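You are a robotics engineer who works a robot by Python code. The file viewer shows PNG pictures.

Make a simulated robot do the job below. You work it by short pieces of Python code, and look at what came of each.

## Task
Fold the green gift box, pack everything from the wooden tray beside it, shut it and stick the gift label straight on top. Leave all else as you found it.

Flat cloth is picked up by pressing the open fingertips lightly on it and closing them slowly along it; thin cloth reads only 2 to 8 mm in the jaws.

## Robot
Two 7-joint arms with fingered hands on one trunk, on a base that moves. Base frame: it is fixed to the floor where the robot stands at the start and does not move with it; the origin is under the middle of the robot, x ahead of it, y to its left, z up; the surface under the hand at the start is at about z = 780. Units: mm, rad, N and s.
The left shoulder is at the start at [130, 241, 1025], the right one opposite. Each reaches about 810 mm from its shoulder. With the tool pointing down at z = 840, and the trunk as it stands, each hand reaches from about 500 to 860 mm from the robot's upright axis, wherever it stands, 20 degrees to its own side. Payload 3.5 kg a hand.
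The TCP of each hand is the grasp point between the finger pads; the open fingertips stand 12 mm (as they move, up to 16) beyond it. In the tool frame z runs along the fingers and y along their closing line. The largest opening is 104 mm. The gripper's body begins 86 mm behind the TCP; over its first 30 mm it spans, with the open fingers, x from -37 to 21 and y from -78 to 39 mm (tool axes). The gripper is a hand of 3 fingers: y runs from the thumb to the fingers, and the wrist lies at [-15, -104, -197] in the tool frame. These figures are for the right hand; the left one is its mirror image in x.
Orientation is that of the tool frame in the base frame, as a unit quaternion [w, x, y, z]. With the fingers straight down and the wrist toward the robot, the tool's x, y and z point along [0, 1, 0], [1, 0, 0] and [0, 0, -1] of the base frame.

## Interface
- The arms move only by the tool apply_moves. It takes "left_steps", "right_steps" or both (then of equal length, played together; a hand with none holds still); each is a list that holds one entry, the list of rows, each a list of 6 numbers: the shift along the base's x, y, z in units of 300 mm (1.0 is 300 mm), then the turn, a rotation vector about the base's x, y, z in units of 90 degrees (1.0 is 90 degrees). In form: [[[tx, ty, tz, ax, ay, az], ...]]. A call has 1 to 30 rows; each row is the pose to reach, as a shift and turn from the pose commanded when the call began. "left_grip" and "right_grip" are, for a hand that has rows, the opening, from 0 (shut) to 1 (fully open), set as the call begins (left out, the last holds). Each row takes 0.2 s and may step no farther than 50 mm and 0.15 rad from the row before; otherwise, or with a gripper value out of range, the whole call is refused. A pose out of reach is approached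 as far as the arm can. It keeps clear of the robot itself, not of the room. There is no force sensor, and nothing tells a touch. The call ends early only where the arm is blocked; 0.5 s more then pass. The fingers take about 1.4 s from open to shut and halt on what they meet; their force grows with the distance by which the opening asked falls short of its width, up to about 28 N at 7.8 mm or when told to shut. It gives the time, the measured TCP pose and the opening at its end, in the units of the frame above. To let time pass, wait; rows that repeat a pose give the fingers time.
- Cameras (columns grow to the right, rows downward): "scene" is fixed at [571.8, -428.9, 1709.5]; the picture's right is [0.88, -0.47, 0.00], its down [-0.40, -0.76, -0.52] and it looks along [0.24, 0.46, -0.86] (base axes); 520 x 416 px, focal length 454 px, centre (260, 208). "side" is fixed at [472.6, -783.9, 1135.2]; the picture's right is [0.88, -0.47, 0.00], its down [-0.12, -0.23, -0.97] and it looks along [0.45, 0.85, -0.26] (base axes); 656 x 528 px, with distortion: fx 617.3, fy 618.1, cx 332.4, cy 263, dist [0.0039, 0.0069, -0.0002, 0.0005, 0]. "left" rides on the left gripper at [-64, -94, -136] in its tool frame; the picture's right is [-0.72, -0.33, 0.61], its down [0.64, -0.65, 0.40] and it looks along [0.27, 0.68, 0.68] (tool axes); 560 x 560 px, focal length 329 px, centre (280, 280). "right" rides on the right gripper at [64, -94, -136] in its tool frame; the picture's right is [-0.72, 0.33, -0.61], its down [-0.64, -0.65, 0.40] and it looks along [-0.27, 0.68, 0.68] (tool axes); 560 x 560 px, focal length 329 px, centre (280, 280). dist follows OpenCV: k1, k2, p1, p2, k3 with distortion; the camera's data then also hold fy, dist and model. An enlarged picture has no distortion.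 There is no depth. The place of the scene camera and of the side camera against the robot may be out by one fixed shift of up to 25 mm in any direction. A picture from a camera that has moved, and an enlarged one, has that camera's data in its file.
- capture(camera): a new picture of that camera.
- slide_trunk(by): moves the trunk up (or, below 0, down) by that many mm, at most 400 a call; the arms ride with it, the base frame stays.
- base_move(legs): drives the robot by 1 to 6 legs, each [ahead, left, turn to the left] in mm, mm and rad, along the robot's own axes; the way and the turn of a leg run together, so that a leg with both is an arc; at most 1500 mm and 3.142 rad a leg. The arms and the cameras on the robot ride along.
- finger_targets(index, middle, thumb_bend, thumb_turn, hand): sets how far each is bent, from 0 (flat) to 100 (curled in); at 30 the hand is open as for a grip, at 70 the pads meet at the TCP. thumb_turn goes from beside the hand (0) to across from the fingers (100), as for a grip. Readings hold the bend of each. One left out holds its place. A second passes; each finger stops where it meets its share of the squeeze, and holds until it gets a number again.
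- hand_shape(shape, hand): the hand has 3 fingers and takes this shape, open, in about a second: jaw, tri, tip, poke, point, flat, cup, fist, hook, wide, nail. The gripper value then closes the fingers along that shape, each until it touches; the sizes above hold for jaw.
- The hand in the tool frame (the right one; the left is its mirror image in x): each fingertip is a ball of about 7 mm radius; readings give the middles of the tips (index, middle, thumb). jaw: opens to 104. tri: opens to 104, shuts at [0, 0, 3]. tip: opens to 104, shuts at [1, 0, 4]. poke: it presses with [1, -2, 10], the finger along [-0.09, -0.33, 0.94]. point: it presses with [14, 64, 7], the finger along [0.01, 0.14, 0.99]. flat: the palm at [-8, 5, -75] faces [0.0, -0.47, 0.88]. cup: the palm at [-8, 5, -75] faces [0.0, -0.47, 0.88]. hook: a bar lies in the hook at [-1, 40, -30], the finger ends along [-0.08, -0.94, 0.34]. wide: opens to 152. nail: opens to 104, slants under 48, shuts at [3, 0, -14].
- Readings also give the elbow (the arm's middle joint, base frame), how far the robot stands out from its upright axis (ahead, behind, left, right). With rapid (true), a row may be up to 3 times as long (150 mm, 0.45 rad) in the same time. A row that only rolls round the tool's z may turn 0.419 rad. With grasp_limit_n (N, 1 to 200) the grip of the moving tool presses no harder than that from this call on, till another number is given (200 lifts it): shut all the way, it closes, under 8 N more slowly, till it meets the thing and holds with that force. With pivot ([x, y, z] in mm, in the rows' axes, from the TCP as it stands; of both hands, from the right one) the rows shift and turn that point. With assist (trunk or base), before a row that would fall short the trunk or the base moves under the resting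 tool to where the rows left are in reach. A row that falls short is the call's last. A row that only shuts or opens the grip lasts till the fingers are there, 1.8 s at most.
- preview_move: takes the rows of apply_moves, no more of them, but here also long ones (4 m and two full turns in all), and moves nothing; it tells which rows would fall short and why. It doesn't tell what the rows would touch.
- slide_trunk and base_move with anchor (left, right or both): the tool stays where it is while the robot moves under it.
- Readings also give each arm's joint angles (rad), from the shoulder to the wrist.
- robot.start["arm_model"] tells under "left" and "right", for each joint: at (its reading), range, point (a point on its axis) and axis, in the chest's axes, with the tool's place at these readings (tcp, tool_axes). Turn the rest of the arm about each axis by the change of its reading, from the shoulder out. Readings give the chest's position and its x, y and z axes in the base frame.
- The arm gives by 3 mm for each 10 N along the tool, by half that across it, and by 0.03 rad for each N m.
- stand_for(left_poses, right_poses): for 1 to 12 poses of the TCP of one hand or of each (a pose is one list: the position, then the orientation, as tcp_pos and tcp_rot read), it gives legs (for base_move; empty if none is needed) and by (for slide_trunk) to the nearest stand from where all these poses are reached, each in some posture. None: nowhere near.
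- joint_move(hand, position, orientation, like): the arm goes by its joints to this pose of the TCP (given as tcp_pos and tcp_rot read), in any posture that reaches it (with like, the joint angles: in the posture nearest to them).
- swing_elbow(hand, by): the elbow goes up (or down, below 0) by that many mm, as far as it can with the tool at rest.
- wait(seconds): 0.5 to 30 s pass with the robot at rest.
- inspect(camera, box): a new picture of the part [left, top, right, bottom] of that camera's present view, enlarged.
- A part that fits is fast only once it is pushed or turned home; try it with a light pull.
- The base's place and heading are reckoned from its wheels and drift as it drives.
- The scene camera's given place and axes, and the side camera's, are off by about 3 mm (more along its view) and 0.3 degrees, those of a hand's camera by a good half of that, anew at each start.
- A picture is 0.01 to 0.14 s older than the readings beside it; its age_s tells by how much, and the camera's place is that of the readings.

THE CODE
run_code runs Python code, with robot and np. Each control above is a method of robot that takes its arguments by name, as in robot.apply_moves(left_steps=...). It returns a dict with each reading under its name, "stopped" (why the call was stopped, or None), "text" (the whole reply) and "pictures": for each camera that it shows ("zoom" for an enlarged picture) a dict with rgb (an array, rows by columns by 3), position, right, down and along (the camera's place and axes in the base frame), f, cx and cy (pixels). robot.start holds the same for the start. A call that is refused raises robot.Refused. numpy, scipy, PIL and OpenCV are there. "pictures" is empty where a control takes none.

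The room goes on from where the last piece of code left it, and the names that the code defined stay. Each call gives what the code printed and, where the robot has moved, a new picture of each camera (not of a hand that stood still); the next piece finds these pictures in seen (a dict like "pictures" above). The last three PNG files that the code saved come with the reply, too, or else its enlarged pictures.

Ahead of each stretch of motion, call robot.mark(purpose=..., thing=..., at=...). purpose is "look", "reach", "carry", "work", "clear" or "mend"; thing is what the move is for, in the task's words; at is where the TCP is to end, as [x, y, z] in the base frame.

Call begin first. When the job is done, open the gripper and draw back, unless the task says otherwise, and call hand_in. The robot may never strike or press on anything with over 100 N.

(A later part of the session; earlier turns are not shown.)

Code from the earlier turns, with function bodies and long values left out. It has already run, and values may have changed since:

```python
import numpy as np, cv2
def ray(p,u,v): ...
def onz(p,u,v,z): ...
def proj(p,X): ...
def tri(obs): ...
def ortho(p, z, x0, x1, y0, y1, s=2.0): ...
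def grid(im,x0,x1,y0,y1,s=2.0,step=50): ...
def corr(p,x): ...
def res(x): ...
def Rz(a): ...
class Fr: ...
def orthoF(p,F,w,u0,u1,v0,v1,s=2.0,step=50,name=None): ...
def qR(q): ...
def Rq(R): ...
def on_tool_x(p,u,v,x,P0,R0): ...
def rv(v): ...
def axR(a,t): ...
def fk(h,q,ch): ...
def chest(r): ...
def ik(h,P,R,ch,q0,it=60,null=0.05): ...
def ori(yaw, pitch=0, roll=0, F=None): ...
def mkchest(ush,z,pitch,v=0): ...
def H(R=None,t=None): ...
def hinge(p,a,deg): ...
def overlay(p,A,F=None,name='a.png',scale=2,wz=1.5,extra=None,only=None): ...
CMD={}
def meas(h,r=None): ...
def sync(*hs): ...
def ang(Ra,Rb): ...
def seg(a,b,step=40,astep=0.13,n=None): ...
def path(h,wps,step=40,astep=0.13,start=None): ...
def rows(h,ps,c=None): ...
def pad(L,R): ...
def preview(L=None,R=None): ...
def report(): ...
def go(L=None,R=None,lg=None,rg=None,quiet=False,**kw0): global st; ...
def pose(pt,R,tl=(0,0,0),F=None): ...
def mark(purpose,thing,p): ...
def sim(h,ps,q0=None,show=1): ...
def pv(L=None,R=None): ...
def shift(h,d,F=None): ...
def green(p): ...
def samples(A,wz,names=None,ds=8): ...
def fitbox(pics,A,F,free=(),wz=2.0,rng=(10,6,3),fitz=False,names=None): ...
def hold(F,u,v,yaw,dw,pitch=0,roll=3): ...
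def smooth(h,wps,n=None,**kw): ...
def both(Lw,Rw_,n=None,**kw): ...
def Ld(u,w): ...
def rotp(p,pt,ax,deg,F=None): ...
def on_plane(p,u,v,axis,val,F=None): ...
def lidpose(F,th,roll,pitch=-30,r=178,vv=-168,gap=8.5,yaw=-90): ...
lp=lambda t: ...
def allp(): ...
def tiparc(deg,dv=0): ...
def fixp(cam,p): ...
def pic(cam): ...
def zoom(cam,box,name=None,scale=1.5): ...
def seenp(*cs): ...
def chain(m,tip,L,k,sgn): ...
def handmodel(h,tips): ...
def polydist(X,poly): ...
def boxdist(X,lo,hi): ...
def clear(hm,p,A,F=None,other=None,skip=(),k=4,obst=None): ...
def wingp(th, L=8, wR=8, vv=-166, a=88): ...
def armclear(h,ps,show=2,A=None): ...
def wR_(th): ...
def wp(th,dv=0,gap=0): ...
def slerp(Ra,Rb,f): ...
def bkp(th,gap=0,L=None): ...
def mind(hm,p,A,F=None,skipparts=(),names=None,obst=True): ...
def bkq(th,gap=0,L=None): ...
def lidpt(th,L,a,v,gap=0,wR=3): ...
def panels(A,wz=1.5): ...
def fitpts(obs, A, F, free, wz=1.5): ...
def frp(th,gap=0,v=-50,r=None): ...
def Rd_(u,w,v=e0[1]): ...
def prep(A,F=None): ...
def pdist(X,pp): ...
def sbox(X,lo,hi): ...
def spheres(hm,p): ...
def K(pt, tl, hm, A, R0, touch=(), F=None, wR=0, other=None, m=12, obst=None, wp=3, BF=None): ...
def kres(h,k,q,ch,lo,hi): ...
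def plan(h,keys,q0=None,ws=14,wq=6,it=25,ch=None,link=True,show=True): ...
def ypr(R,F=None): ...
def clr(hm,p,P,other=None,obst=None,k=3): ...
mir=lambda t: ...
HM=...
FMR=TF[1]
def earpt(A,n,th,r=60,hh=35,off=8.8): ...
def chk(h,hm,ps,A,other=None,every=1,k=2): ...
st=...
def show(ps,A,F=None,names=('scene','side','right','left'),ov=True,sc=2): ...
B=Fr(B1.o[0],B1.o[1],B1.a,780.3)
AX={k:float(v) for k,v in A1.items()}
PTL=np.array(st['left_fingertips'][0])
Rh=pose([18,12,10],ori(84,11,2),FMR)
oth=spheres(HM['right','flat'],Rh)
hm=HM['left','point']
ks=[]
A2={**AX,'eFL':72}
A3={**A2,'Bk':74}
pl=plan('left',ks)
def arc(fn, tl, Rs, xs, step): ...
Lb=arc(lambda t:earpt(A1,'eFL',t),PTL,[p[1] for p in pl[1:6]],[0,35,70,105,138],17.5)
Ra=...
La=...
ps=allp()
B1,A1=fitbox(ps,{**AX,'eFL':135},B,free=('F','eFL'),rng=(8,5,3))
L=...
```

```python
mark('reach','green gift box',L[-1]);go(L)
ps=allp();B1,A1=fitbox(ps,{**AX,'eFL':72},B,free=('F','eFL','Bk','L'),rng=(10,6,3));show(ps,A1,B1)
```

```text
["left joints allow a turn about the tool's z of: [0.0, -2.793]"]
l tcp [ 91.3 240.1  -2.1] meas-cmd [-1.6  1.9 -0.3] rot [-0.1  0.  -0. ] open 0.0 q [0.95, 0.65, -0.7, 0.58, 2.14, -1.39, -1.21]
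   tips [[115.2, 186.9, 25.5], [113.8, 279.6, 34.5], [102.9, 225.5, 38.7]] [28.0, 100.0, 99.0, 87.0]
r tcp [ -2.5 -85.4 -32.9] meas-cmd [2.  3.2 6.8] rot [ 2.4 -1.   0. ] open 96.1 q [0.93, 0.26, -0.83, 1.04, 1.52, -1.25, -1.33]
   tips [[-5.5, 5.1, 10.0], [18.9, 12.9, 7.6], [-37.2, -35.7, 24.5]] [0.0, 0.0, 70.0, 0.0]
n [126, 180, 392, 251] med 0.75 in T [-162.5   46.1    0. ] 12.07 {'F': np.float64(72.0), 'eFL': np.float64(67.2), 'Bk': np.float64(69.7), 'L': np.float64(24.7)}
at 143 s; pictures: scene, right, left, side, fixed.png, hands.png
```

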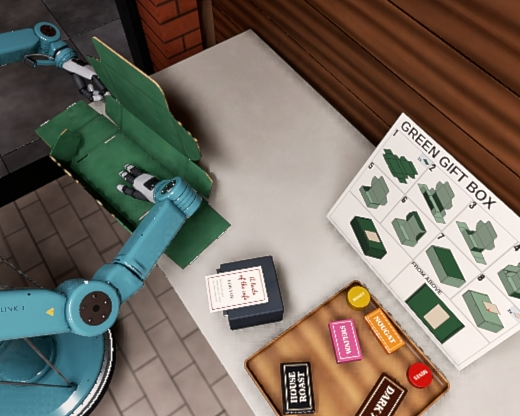

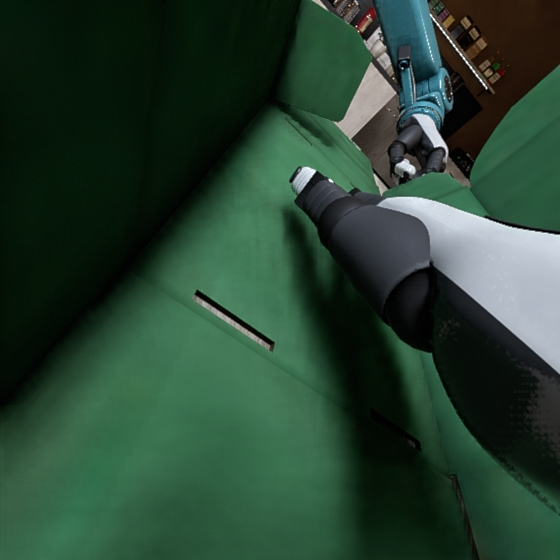

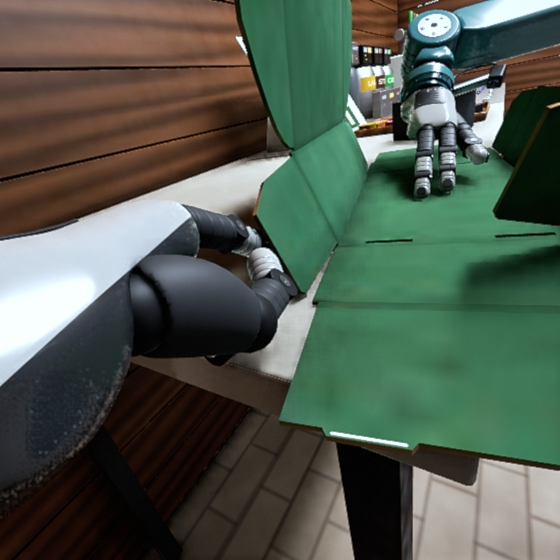

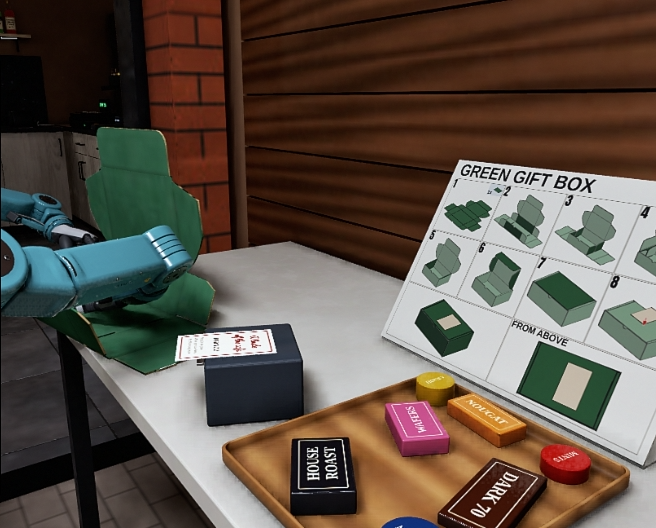

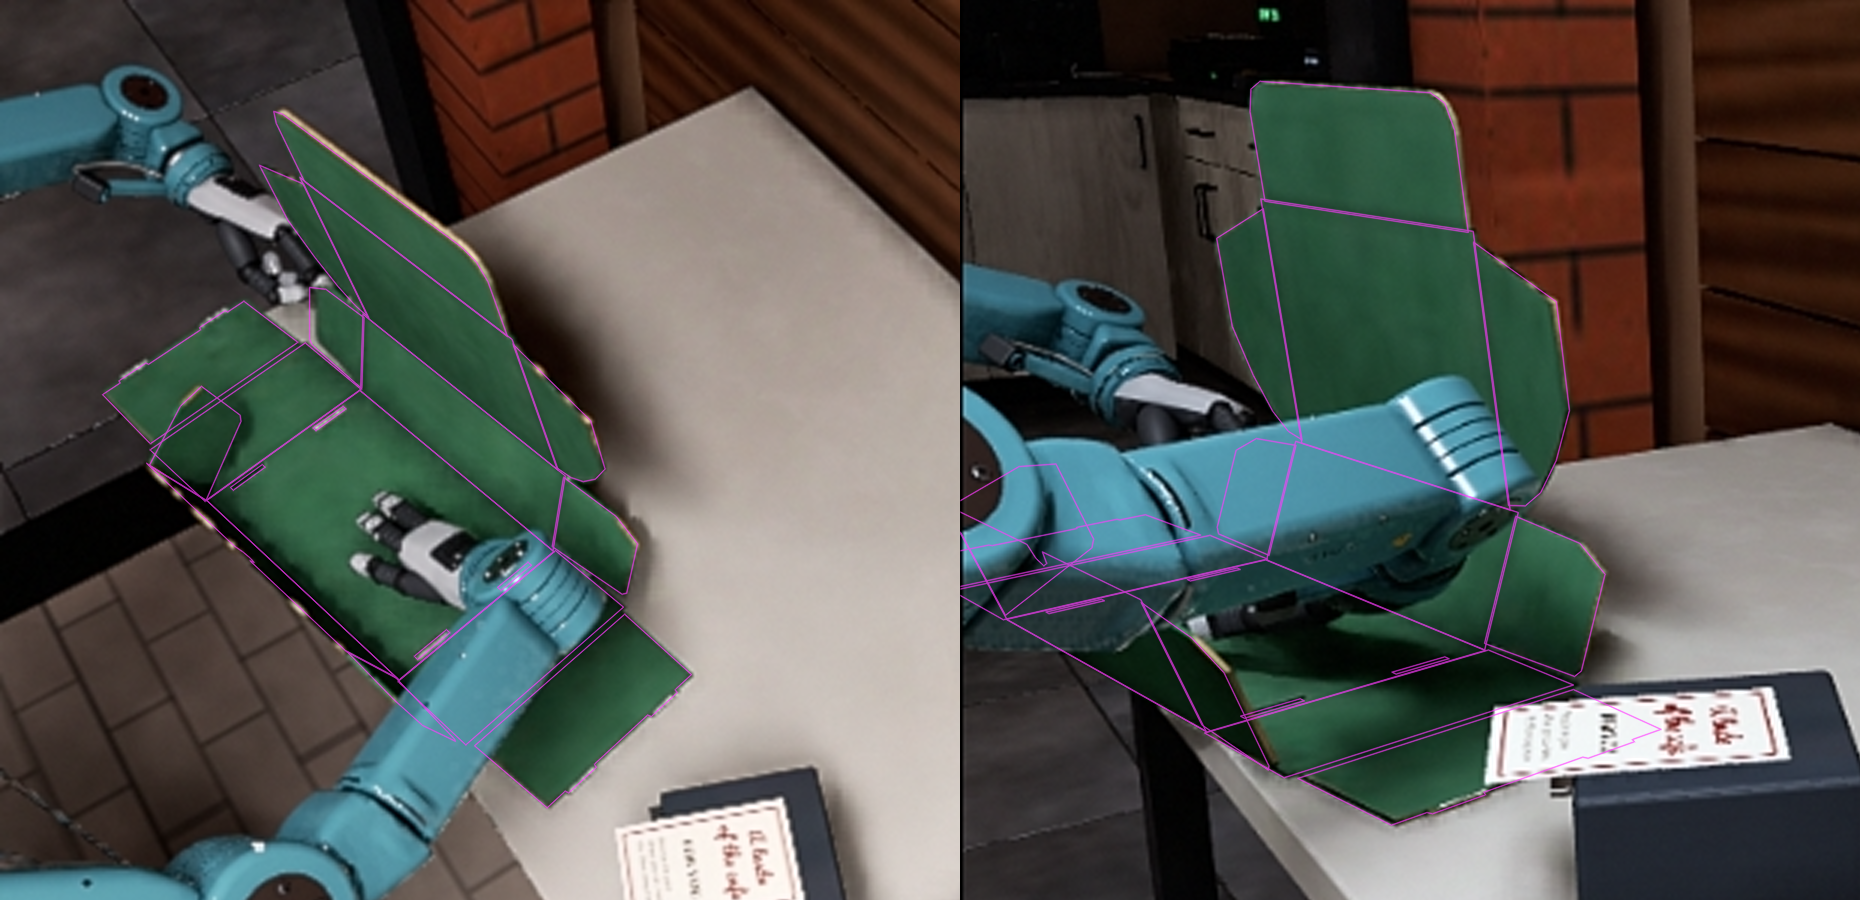

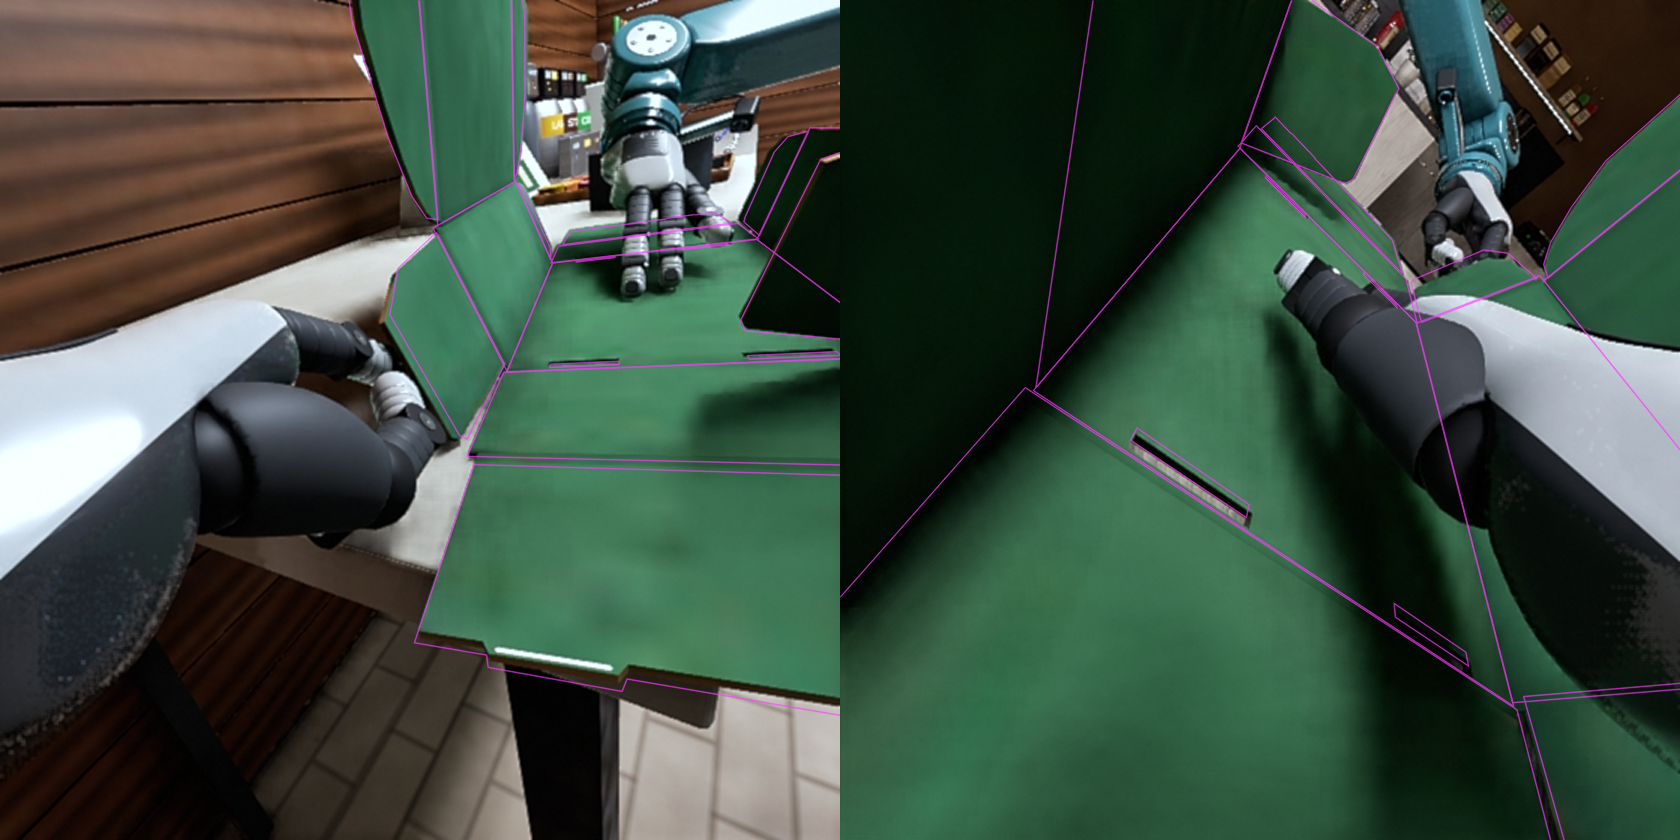

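```python
B=Fr(B1.o[0],B1.o[1],B1.a,780.3);AX.update(F=72.5,eFL=67.2,Bk=69.5,L=25)
oth=spheres(HM['right','flat'],meas('right'))
def jawtips(h,g):
    bz=3.5*np.sin(np.pi*g);t=np.array([[6,7+52*g,4-g+bz],[-11,7+52*g,4+bz],[0,-8-52*g,3-g+bz]]);return t if h=='right' else mir(t)
def jaw(h,g):
    t=jawtips(h,g);return handmodel(h,t),(t[0]+t[1])/2,t[2]
def wallpt(s,t1,ph,r,u,off=8.8):
    d=lambda a:np.array([np.cos(np.radians(a)),np.sin(np.radians(a))])
    x=np.array([127.5,1.5])+80*d(t1)+6*d(t1+ph/2)+r*d(t1+ph)+off*d(t1+ph-90);return np.array([u,s*x[0],x[1]])
def wallA(A,c,t1,ph):
    e=max(A['eF'+c],np.interp(t1,[42,90],[67,90])) if t1>42 else A['eF'+c]
    return {**A,'o'+c:t1,'s'+c:ph/2,'i'+c:ph/2,'eF'+c:e,'eB'+c:max(e,A['eB'+c])}
hm=HM['left','point']=handmodel('left',st['left_fingertips']);PTL=np.array(st['left_fingertips'][0]);ks=[]
A3={**AX,'Bk':72};ths=(0,35,70,105,145)
for th in ths: ks.append(K(earpt(A3,'eBL',th),PTL,hm,{**A3,'eBL':th},ori(-58,20,-42),('eBL',),other=oth))
A4={**AX,'eBL':71}
ks.append(K([28,165,75],PTL,hm,A4,ori(-60,30,-30),other=oth))
ks.append(K([-20,250,60],PTL,hm,A4,ori(-55,45,-10),other=oth))
hj,fp,tp=jaw('left',1)
ks.append(K([-85,320,-5],fp,hj,A4,ori(-50,70,0),other=oth))
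ks.append(K([-42,238,-16],fp,hj,A4,ori(-50,78,0),other=oth,m=8))
for t1,g,R0,wR in((0,1,ori(-50,78,0),0),(20,1,ori(-55,75,0),0),(42,1,ori(-65,72,0),0),(66,.7,ori(-78,71,0),0),(90,.53,ori(-88,70,0),150)):
    hj,fp,tp=jaw('left',g);ks.append(K(wallpt(1,t1,t1/2,25,-42),fp,hj,wallA(A4,'L',t1,t1/2),R0,('iL',)+(('oL',) if t1>80 else ()),other=oth,wR=wR));ks[-1]['tr']=90
pl=plan('left',ks)
```

```text
0 [101. 184.  32.] ypr [-48, 18, -46] e0 [ 0.8  0.6 -0.5  0.6  2.1 -1.4 -1. ] eBL/idx3:0 iL/mid2:12 table/mid2:13
1 [ 66. 179.  43.] ypr [-49, 21, -47] e0 [ 0.6  0.7 -0.4  0.9  2.1 -1.4 -1. ] eBL/idx3:0 iL/mid2:15 table/mid2:18
2 [ 42. 153.  51.] ypr [-49, 24, -48] e0 [ 0.5  0.7 -0.3  1.1  2.1 -1.3 -0.9] eBL/idx3:-0 iL/mid2:19 table/mid2:22
3 [ 35. 117.  53.] ypr [-47, 27, -49] e0 [ 0.4  0.6 -0.3  1.2  2.1 -1.2 -0.9] eBL/idx3:0 eFL/th2:18 oL/mid2:18
4 [53. 80. 48.] ypr [-43, 28, -49] e0 [ 0.4  0.5 -0.2  1.2  2.  -1.1 -0.9] eBL/idx3:-0 oL/mid2:11 table/mid2:14
5 [ 28. 165.  75.] ypr [-36, 36, -55] e0 [ 0.3  0.5 -0.   1.3  2.2 -1.3 -1. ] eBL/idx3:6 iL/mid2:25 table/mid2:28
6 [-20. 250.  60.] ypr [-26, 41, -62] e0 [ 0.1  0.6  0.2  1.1  2.3 -1.5 -1.2] iL/mid2:11 table/mid1:39 oL/idx3:63
7 [-85. 320.  -5.] ypr [-9, 44, -74] e0 [-0.   0.5  0.3  0.8  2.5 -1.8 -1.5] iL/idx3:23 table/mid3:89 oL/idx3:103
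8 [-42. 238. -16.] ypr [10, 47, -90] e0 [ 0.2  0.3  0.2  0.5  2.5 -1.7 -1.6] iL/idx3:3 oL/idx3:23 table/mid2:27
9 [-42. 238.  -7.] ypr [24, 46, -100] e1 [ 0.2  0.2  0.2  0.5  2.6 -1.8 -1.7] iL/idx3:-6 oL/idx3:21 table/mid3:27
10 [-42. 234.  36.] ypr [13, 58, -93] e0 [ 0.1  0.3  0.2  0.8  2.6 -1.7 -1.7] iL/idx3:-4 oL/mid3:23 table/mid3:38
11 [-42. 210.  78.] ypr [-6, 69, -77] e0 [ 0.1  0.3  0.2  1.   2.5 -1.6 -1.7] iL/idx3:-2 oL/mid3:21 eFL/mid3:47
12 [-42. 166. 107.] ypr [-46, 74, -40] e0 [ 0.1  0.4  0.1  1.3  2.4 -1.5 -1.7] iL/idx3:-0 oL/mid3:22 eFL/mid3:25
13 [-42. 114. 111.] ypr [-88, 70, 0] e0 [ 0.2  0.4  0.   1.4  2.3 -1.4 -1.7] iL/mid3:-0 oL/th3:2 eFL/th3:5
at 143 s; pictures: none, as the robot has not moved
```

```python
Rs=[slerp(CMD['left'][1],pl[0][1],.7)]+[p[1] for p in pl[1:5]]
L=arc(lambda t:earpt(A3,'eBL',t),PTL,Rs,list(ths),17)
t=pv(L);print(t)
if t=='ok':
    mark('work','green gift box',L[-1]);go(L)
    ps=allp();B1,A1=fitbox(ps,{**AX,'eBL':143},B,free=('F','eFL','eBL','Bk','L'),rng=(10,6,3));show(ps,A1,B1)
```

```text
ok
["left joints allow a turn about the tool's z of: [0.698, -0.698]"]
l tcp [ 21.3 122.7   9.4] meas-cmd [-0.7  0.8  0.4] rot [-0.3  0.2 -0.3] open 96.3 q [0.55, 0.68, -0.6, 1.22, 2.34, -0.98, -1.04]
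   tips [[51.9, 81.2, 48.2], [40.8, 172.4, 33.0], [36.0, 120.6, 51.7]] [29.0, 100.0, 99.0, 87.0]
r tcp [ -4.2 -86.5 -32.9] meas-cmd [1.8 3.3 6.8] rot [ 2.3 -0.9  0.1] open 96.1 q [0.94, 0.26, -0.83, 1.05, 1.52, -1.25, -1.33]
   tips [[-7.7, 4.1, 9.8], [16.6, 12.0, 7.4], [-39.2, -36.9, 24.4]] [0.0, 0.0, 70.0, 0.0]
n [102, 105, 418, 201] med 1.13 in T [-162.7   46.3    0. ] 12.04 {'F': np.float64(72.7), 'eFL': np.float64(67.1), 'eBL': np.float64(148.2), 'Bk': np.float64(78.6), 'L': np.float64(11.5)}
at 147 s; pictures: scene, left, side, fixed.png, hands.png
```

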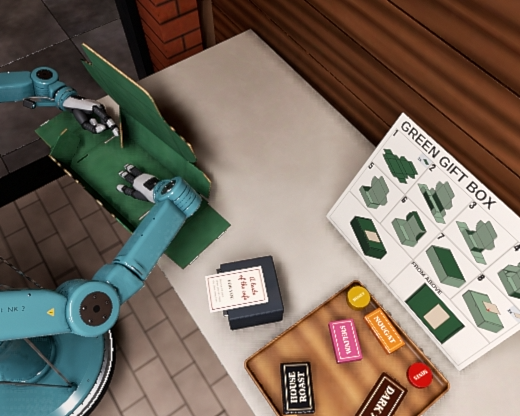

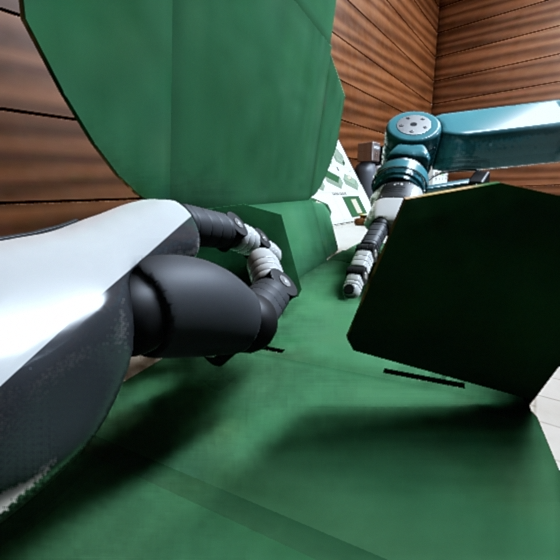

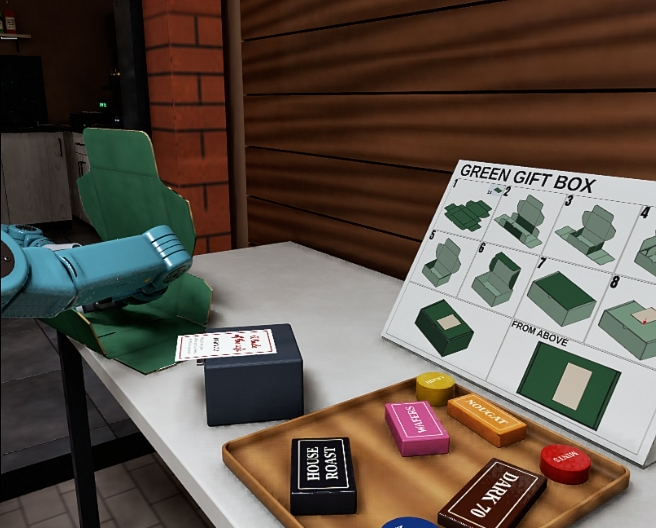

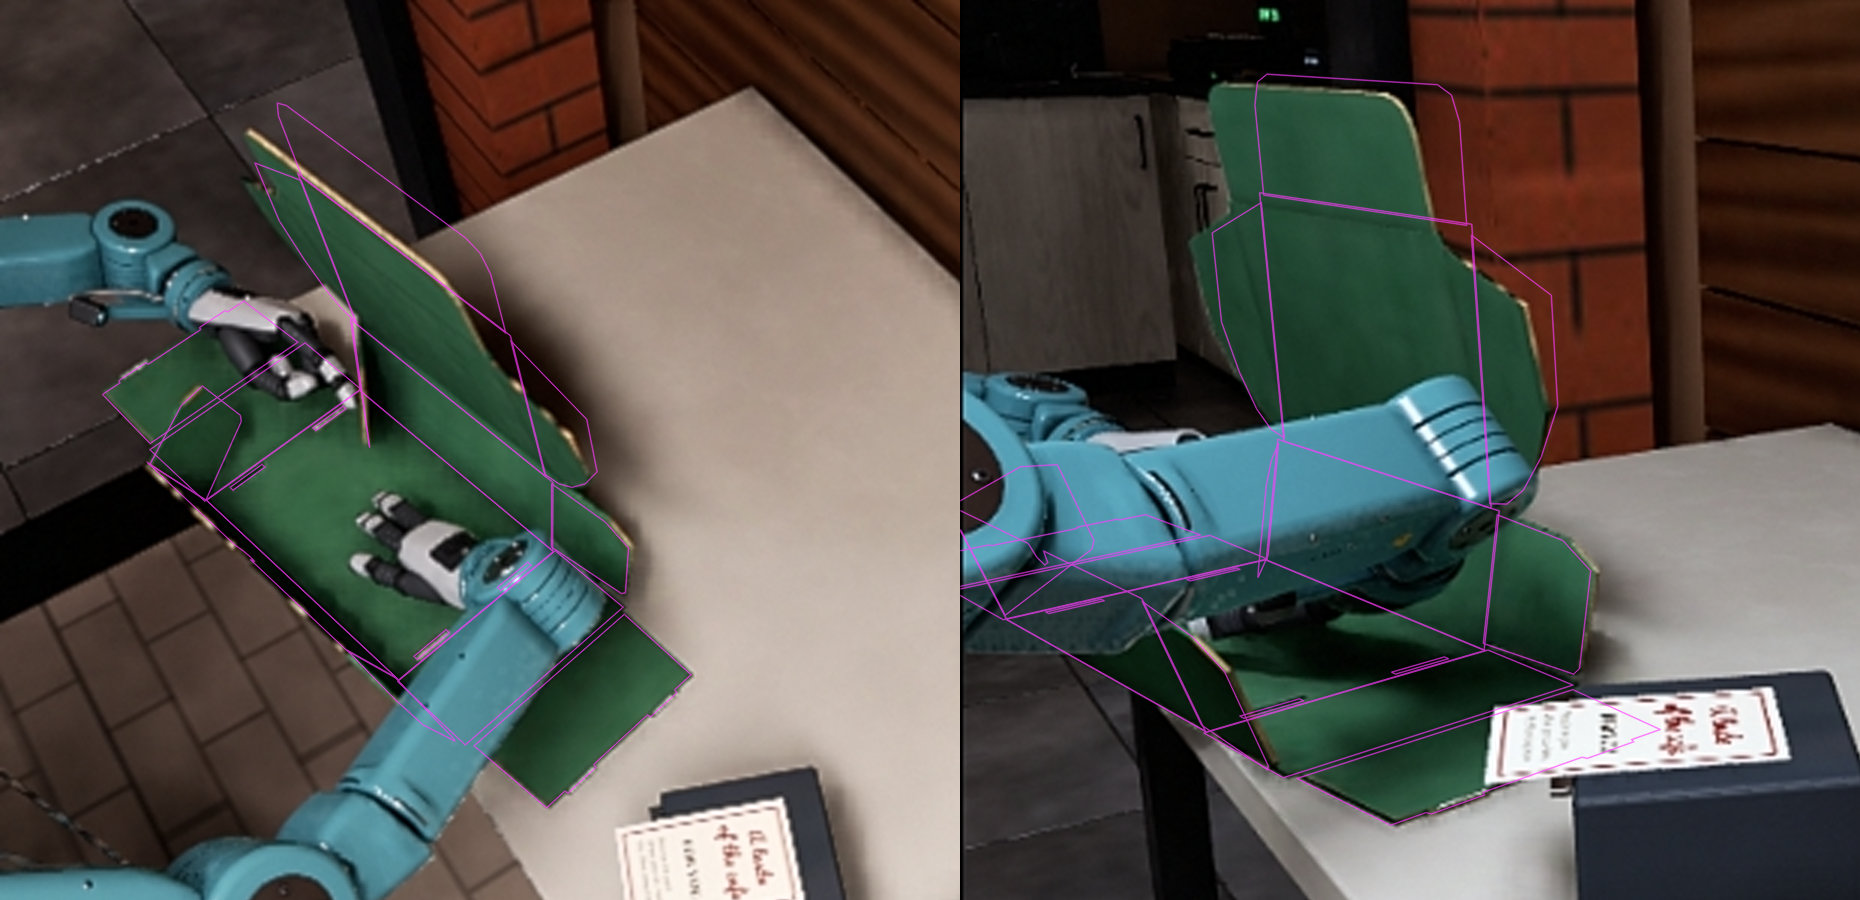

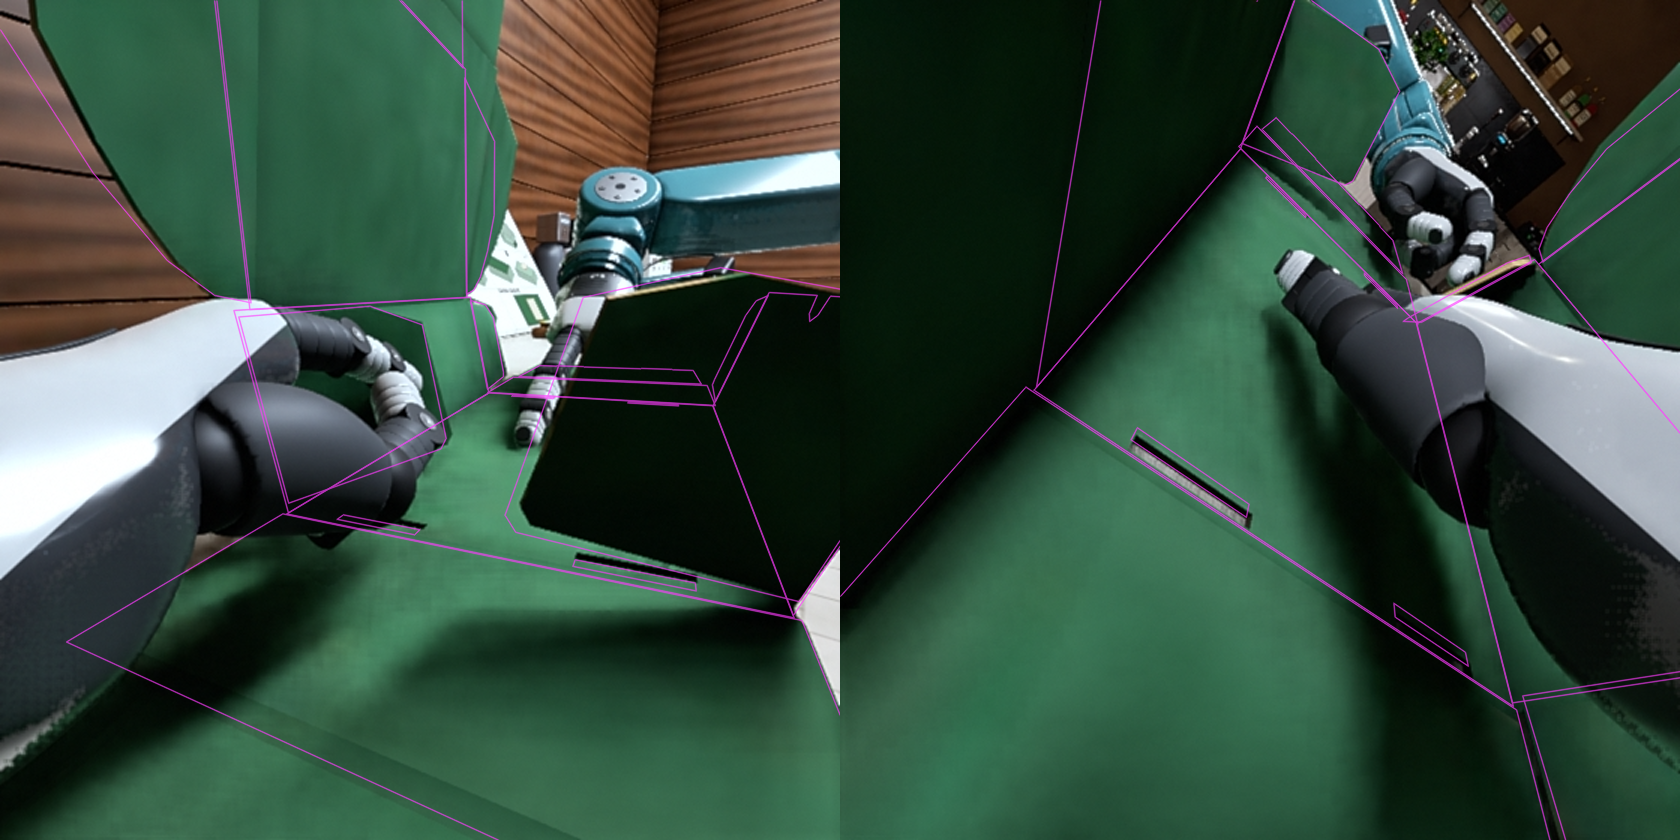

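```python
B1,A1=fitbox(ps,{**AX,'eBL':148,'Bk':76,'L':26},B,free=('F','eFL','eBL','Bk','L'),rng=(8,5,3))
AX.update(Bk=float(A1['Bk']),L=float(A1['L']));A4={**AX,'eBL':72};ks=[]
ks.append(K([25,135,58],PTL,hm,{**A4,'eBL':92},ori(-42,30,-50),('eBL',),other=oth))
ks.append(K([15,195,68],PTL,hm,A4,ori(-36,36,-55),other=oth))
hj,fp,tp=jaw('left',1);ip=jawtips('left',1)[0]
ks.append(K([-20,280,50],ip,hj,A4,ori(-26,41,-62),other=oth))
ks.append(K([-45,330,-10],ip,hj,A4,ori(-9,44,-74),other=oth))
ks.append(K([-40,285,-19],ip,hj,A4,ori(0,50,-80),other=oth))
ks.append(K([-40,240,-15],ip,hj,A4,ori(10,55,-88),other=oth,m=8))
SC=((0,1,ori(10,55,-88),0),(20,1,ori(10,60,-88),0),(42,1,ori(-6,69,-77),0),(66,.7,ori(-46,74,-40),0),(90,.53,ori(-88,70,0),150))
for t1,g,R0,wR in SC:
    hj,fp,tp=jaw('left',g);ks.append(K(wallpt(1,t1,t1/2,25,-42),fp if t1>50 else jawtips('left',g)[0],hj,wallA(A4,'L',t1,t1/2),R0,('iL',)+(('oL',) if t1>80 else ()),other=oth,wR=wR));ks[-1]['tr']=90 if t1>80 else 30
pl=plan('left',ks)
L=smooth('left',pl[:4],step=38,blend=0.2);print(len(L),pv(L+path('left',pl[4:],start=pl[3])));chk('left',hm,L,A4)
```

```text
n [94, 134, 428, 249] med 0.84 in T [-162.1   43.     0. ] 11.9 {'F': np.float64(72.7), 'eFL': np.float64(66.6), 'eBL': np.float64(143.8), 'Bk': np.float64(76.2), 'L': np.float64(23.1)}
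0 [ 25. 135.  58.] ypr [-37, 34, -52] e0 [ 0.2  0.6 -0.2  1.3  2.2 -1.1 -1.1] eBL/idx3:4 iL/palm:12 oL/mid2:12
1 [ 15. 195.  68.] ypr [-31, 37, -57] e0 [ 0.2  0.6 -0.   1.3  2.3 -1.2 -1.1] iL/mid2:15 table/mid2:23 eBL/idx3:38
2 [-20. 280.  50.] ypr [-24, 39, -62] e0 [ 0.   0.6  0.2  1.1  2.4 -1.5 -1.2] iL/mid3:28 table/mid3:34 oL/mid3:74
3 [-45. 330. -10.] ypr [-16, 38, -65] e0 [ 0.1  0.6  0.2  0.7  2.4 -1.6 -1.4] iL/idx3:29 table/mid3:60 oL/idx3:114
4 [-40. 285. -19.] ypr [-9, 42, -72] e0 [ 0.2  0.5  0.1  0.6  2.5 -1.7 -1.5] iL/idx2:10 table/mid3:30 oL/idx3:71
5 [-40. 240. -15.] ypr [-1, 45, -82] e0 [ 0.2  0.4  0.1  0.6  2.5 -1.7 -1.6] iL/idx3:8 table/mid2:18 oL/idx3:27
6 [-42. 238.  -7.] ypr [8, 47, -90] e0 [ 0.2  0.3  0.1  0.5  2.6 -1.8 -1.6] iL/idx3:0 table/mid2:20 oL/idx3:23
7 [-42. 234.  36.] ypr [-2, 58, -82] e0 [ 0.2  0.4  0.1  0.8  2.6 -1.7 -1.7] iL/idx3:0 oL/idx3:23 table/mid3:30
8 [-42. 210.  78.] ypr [-19, 67, -66] e0 [ 0.1  0.5  0.   1.   2.6 -1.6 -1.7] iL/idx3:0 oL/mid3:20 eFL/mid3:47
9 [-42. 166. 107.] ypr [-52, 72, -36] e0 [ 0.1  0.5 -0.   1.3  2.5 -1.5 -1.7] iL/mid3:-0 oL/mid3:22 eFL/mid3:25
10 [-42. 114. 111.] ypr [-87, 70, -1] e0 [ 0.2  0.5 -0.1  1.4  2.4 -1.3 -1.8] iL/mid3:-0 oL/th3:2 eFL/th3:5
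9 ok
  l 0 [ 11. 139.  11.] eBL/idx1:-9 eFL/th2:10
  l 1 [ -6. 169.  14.] eBL/idx2:-8 iL/palm:12
  l 2 [-14. 202.  18.] eBL/idx3:14 iL/mid2:14
  l 3 [-24. 235.  19.] iL/mid2:13 table/mid2:25
  l 4 [-39. 266.  15.] iL/mid2:13 table/mid1:31
  l 5 [-54. 297.   9.] iL/mid1:26 table/mid1:53
  l 6 [-68. 319. -12.] iL/idx3:27 table/idx3:50
  l 7 [-80. 338. -38.] iL/idx3:18 table/idx3:58
  l 8 [-86. 347. -50.] iL/idx3:27 table/idx3:67
at 147 s; pictures: scene, side
```

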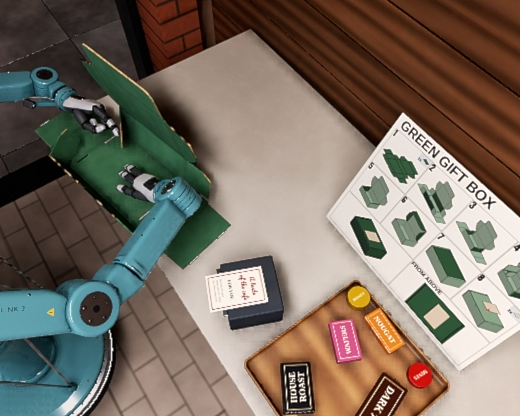

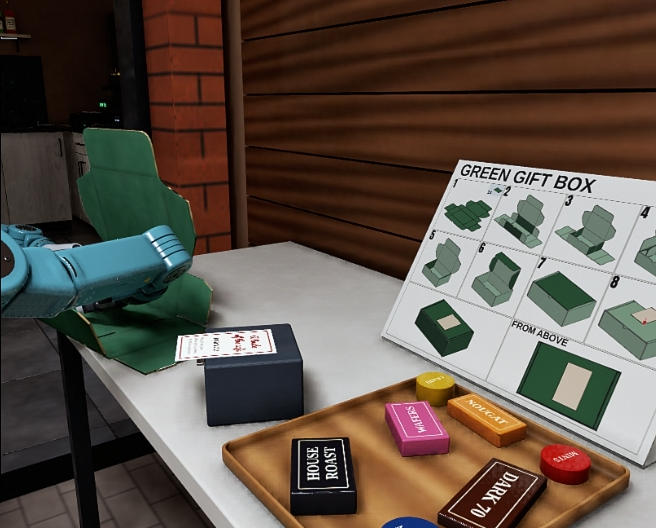

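```python
mark('reach','green gift box',L[-1])
if go(L): st=robot.hand_shape(shape='jaw',hand='left');report()
ps=allp();B1,A1=fitbox(ps,A4,B,free=('F','eFL','eBL','Bk','L'),rng=(8,5,3));show(ps,A1,B1);print(st['left_fingertips'])
```

```text
["left joints allow a turn about the tool's z of: [0.175, -3.84]"]
l tcp [-86.1 347.6 -48.1] meas-cmd [-0.5  0.6  1.8] rot [-0.2 -0.3 -0.5] open 96.3 q [0.1, 0.6, 0.15, 0.7, 2.45, -1.66, -1.45]
   tips [[-47.9, 331.1, 0.4], [-84.9, 405.4, -40.0], [-75.2, 362.0, -7.1]] [29.0, 100.0, 99.0, 87.0]
r tcp [ -4.1 -87.1 -32.7] meas-cmd [1.9 2.7 7. ] rot [ 2.6 -1.  -0.1] open 96.1 q [0.93, 0.26, -0.83, 1.05, 1.52, -1.25, -1.33]
   tips [[-7.3, 3.2, 10.6], [17.4, 12.1, 7.1], [-38.9, -37.7, 24.9]] [0.0, 0.0, 70.0, 0.0]
l tcp [-86.  347.6 -48. ] meas-cmd [-0.4  0.6  1.9] rot [-0.1 -0.2 -0.4] open 97.7 q [0.09, 0.6, 0.15, 0.7, 2.45, -1.65, -1.45]
   tips [[-47.7, 330.6, -9.5], [-37.2, 332.9, -23.2], [-129.4, 356.6, -84.6]] [31.0, 33.0, 32.0, 98.0]
r tcp [ -5.5 -87.6 -33.8] meas-cmd [0.5 2.3 5.9] rot [ 2.5 -1.  -0.1] open 96.1 q [0.93, 0.26, -0.83, 1.05, 1.52, -1.25, -1.33]
   tips [[-8.7, 2.9, 9.3], [16.4, 11.8, 7.6], [-40.3, -38.0, 23.7]] [0.0, 0.0, 70.0, 0.0]
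n [102, 299, 399, 251] med 0.78 in T [-162.   46.    0.] 11.93 {'F': np.float64(71.4), 'eFL': np.float64(68.8), 'eBL': np.float64(77.2), 'Bk': np.float64(73.5), 'L': np.float64(25.2)}
[[-6.1, 56.5, 3.3], [11.1, 55.3, 5.8], [-0.6, -57.4, 3.5]]
at 150 s; pictures: scene, left, side, fixed.png, hands.png
```

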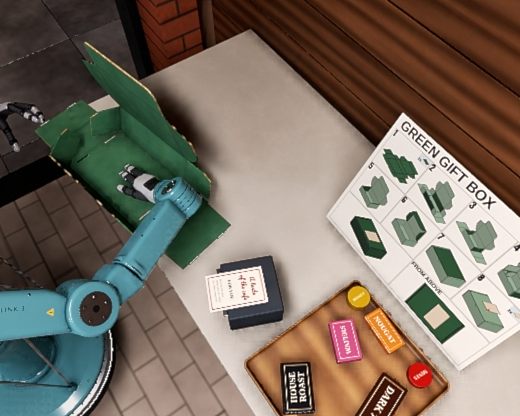

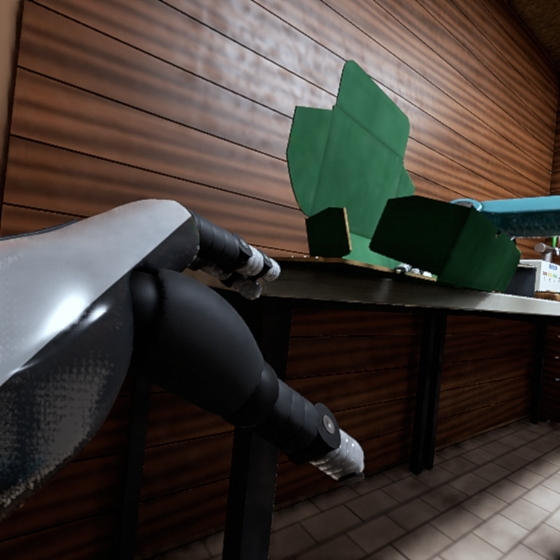

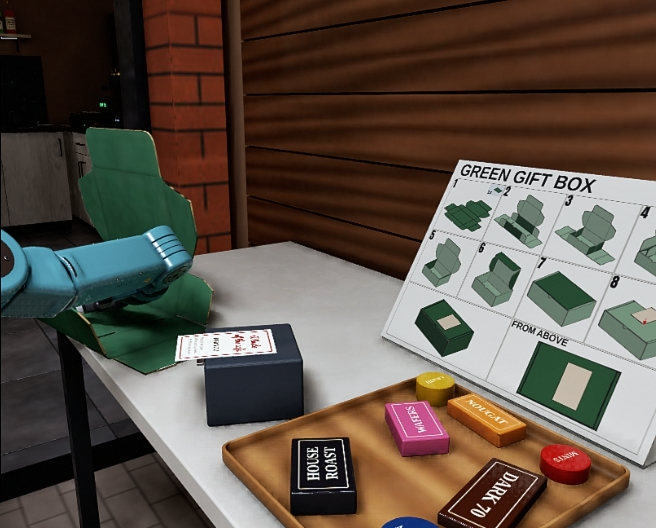

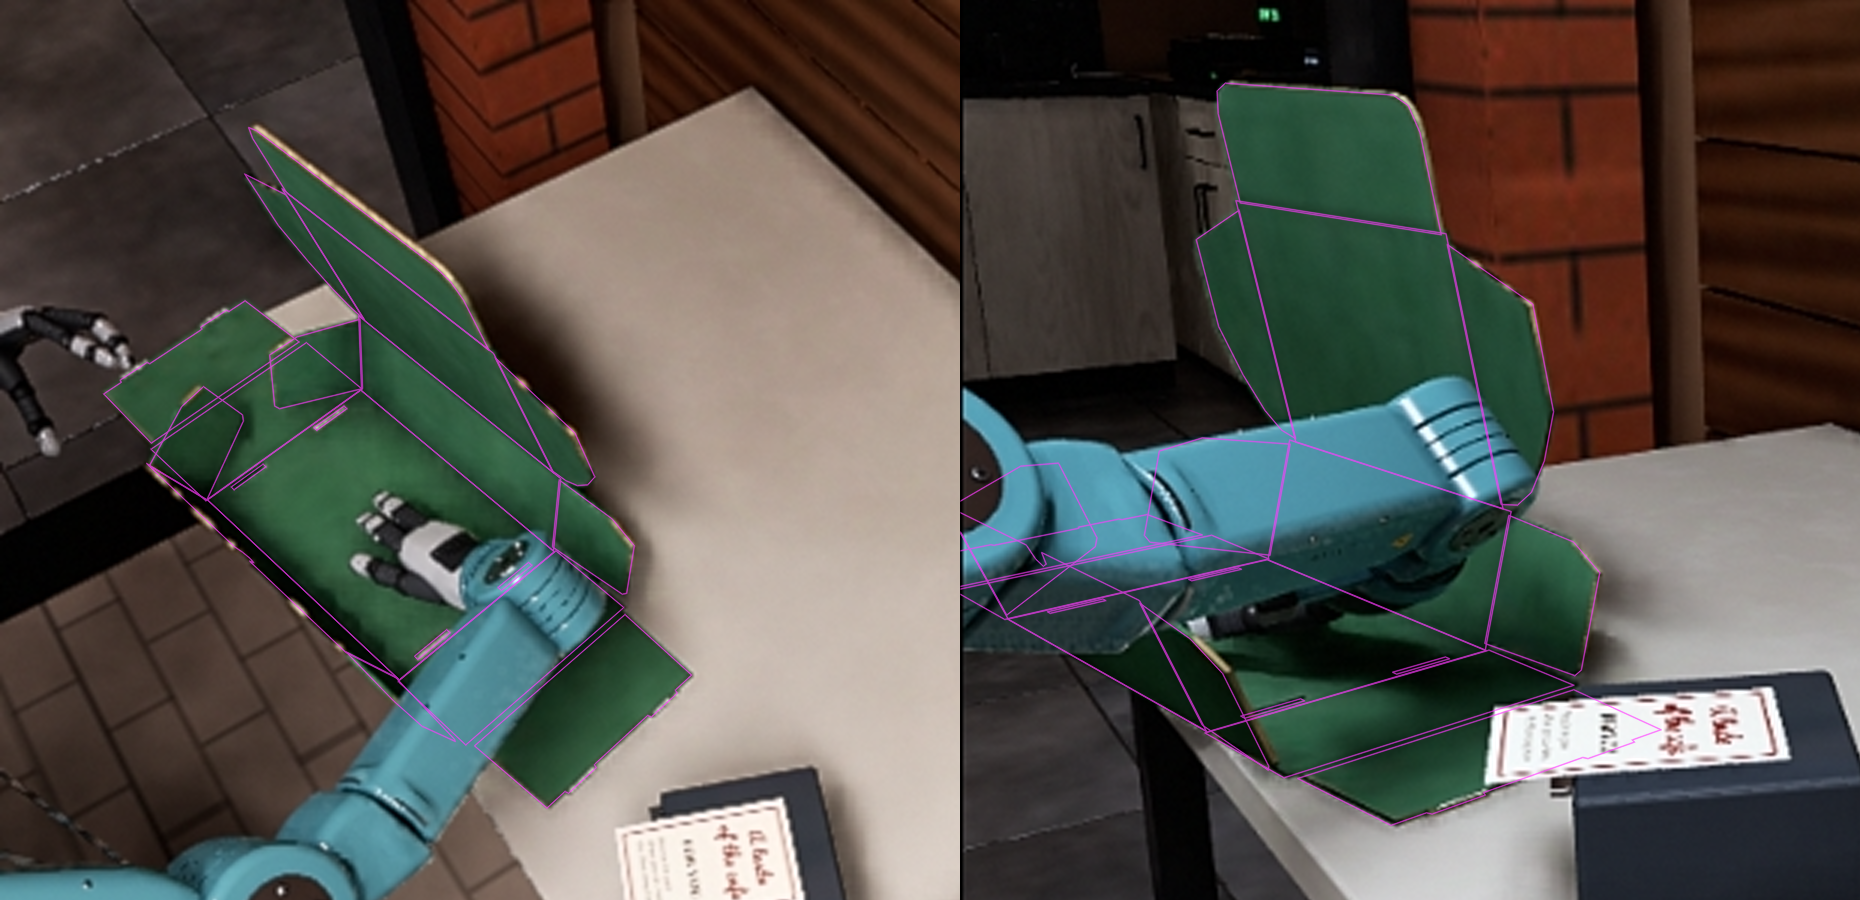

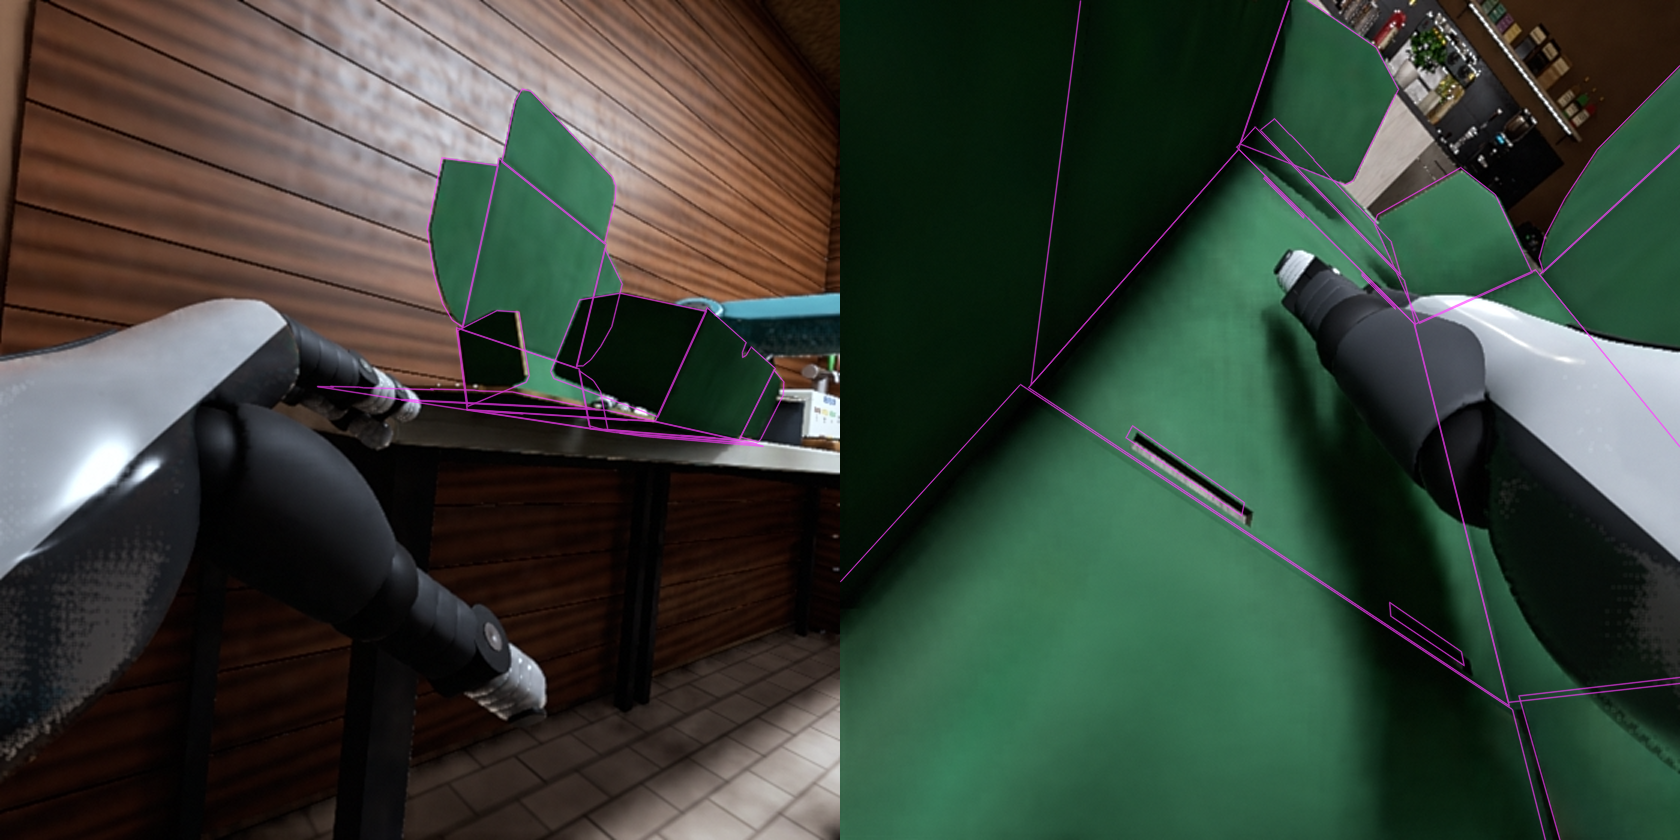

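```python
AX.update({k:float(A1[k]) for k in('F','eFL','eBL','Bk','L')})
def interpR(Rs,xs,x):
    f=np.interp(x,xs,np.arange(len(xs)));i=min(int(f),len(xs)-2);return slerp(Rs[i],Rs[i+1],f-i)
Rs=[p[1] for p in pl[6:11]];xs=[0,20,42,66,90]
def raisep(t1):
    g=np.interp(t1,[42,66,90],[1,.7,.53]);t=jawtips('left',g);f=np.interp(t1,[42,66],[0,.5])
    return pose(wallpt(1,t1,t1/2,25,-42),interpR(Rs,xs,t1),t[0]*(1-f)+t[1]*f)
L=path('left',[pl[4],pl[5]],step=26)+[raisep(t) for t in(0,6,13,20,27,34,42)]
t=pv(L);print(t,len(L))
if t=='ok':
    mark('work','green gift box',L[-1]);go(L,lg=1)
    ps=allp();B1,A1=fitbox(ps,wallA(AX,'L',42,21),B,free=('F','eFL','eBL','Bk','L','oL','iL'),rng=(10,6,3));show(ps,A1,B1);print(st['left_fingertips'])
```

```text
ok 12
["left joints allow a turn about the tool's z of: [0.524, -1.92]"]
l tcp [-56.7 221.3  20.7] meas-cmd [ 1.8  0.2 -1.5] rot [-0.1 -0.  -0.2] open 99.0 q [0.16, 0.38, 0.14, 1.02, 2.45, -1.65, -1.64]
   tips [[-40.1, 210.1, 76.4], [-24.1, 209.9, 70.9], [-78.9, 228.2, -34.4]] [30.0, 30.0, 34.0, 97.0]
r tcp [ -4.9 -86.8 -31.8] meas-cmd [1.2 3.  7.9] rot [ 2.5 -1.   0.2] open 96.1 q [0.93, 0.26, -0.83, 1.04, 1.52, -1.25, -1.33]
   tips [[-8.4, 3.6, 11.3], [15.8, 12.7, 8.1], [-39.9, -37.5, 25.7]] [0.0, 0.0, 70.0, 0.0]
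n [124, 151, 380, 287] med 0.96 in T [-160.6   47.3   -0. ] 12.05 {'F': np.float64(68.4), 'eFL': np.float64(75.8), 'eBL': np.float64(80.5), 'Bk': np.float64(73.7), 'L': np.float64(25.3), 'oL': np.float64(61.8), 'iL': np.float64(-36.1)}
[[-5.7, 58.8, 2.9], [11.1, 59.8, 4.6], [0.0, -59.8, 0.9]]
at 154 s; pictures: scene, left, side, fixed.png, hands.png
```

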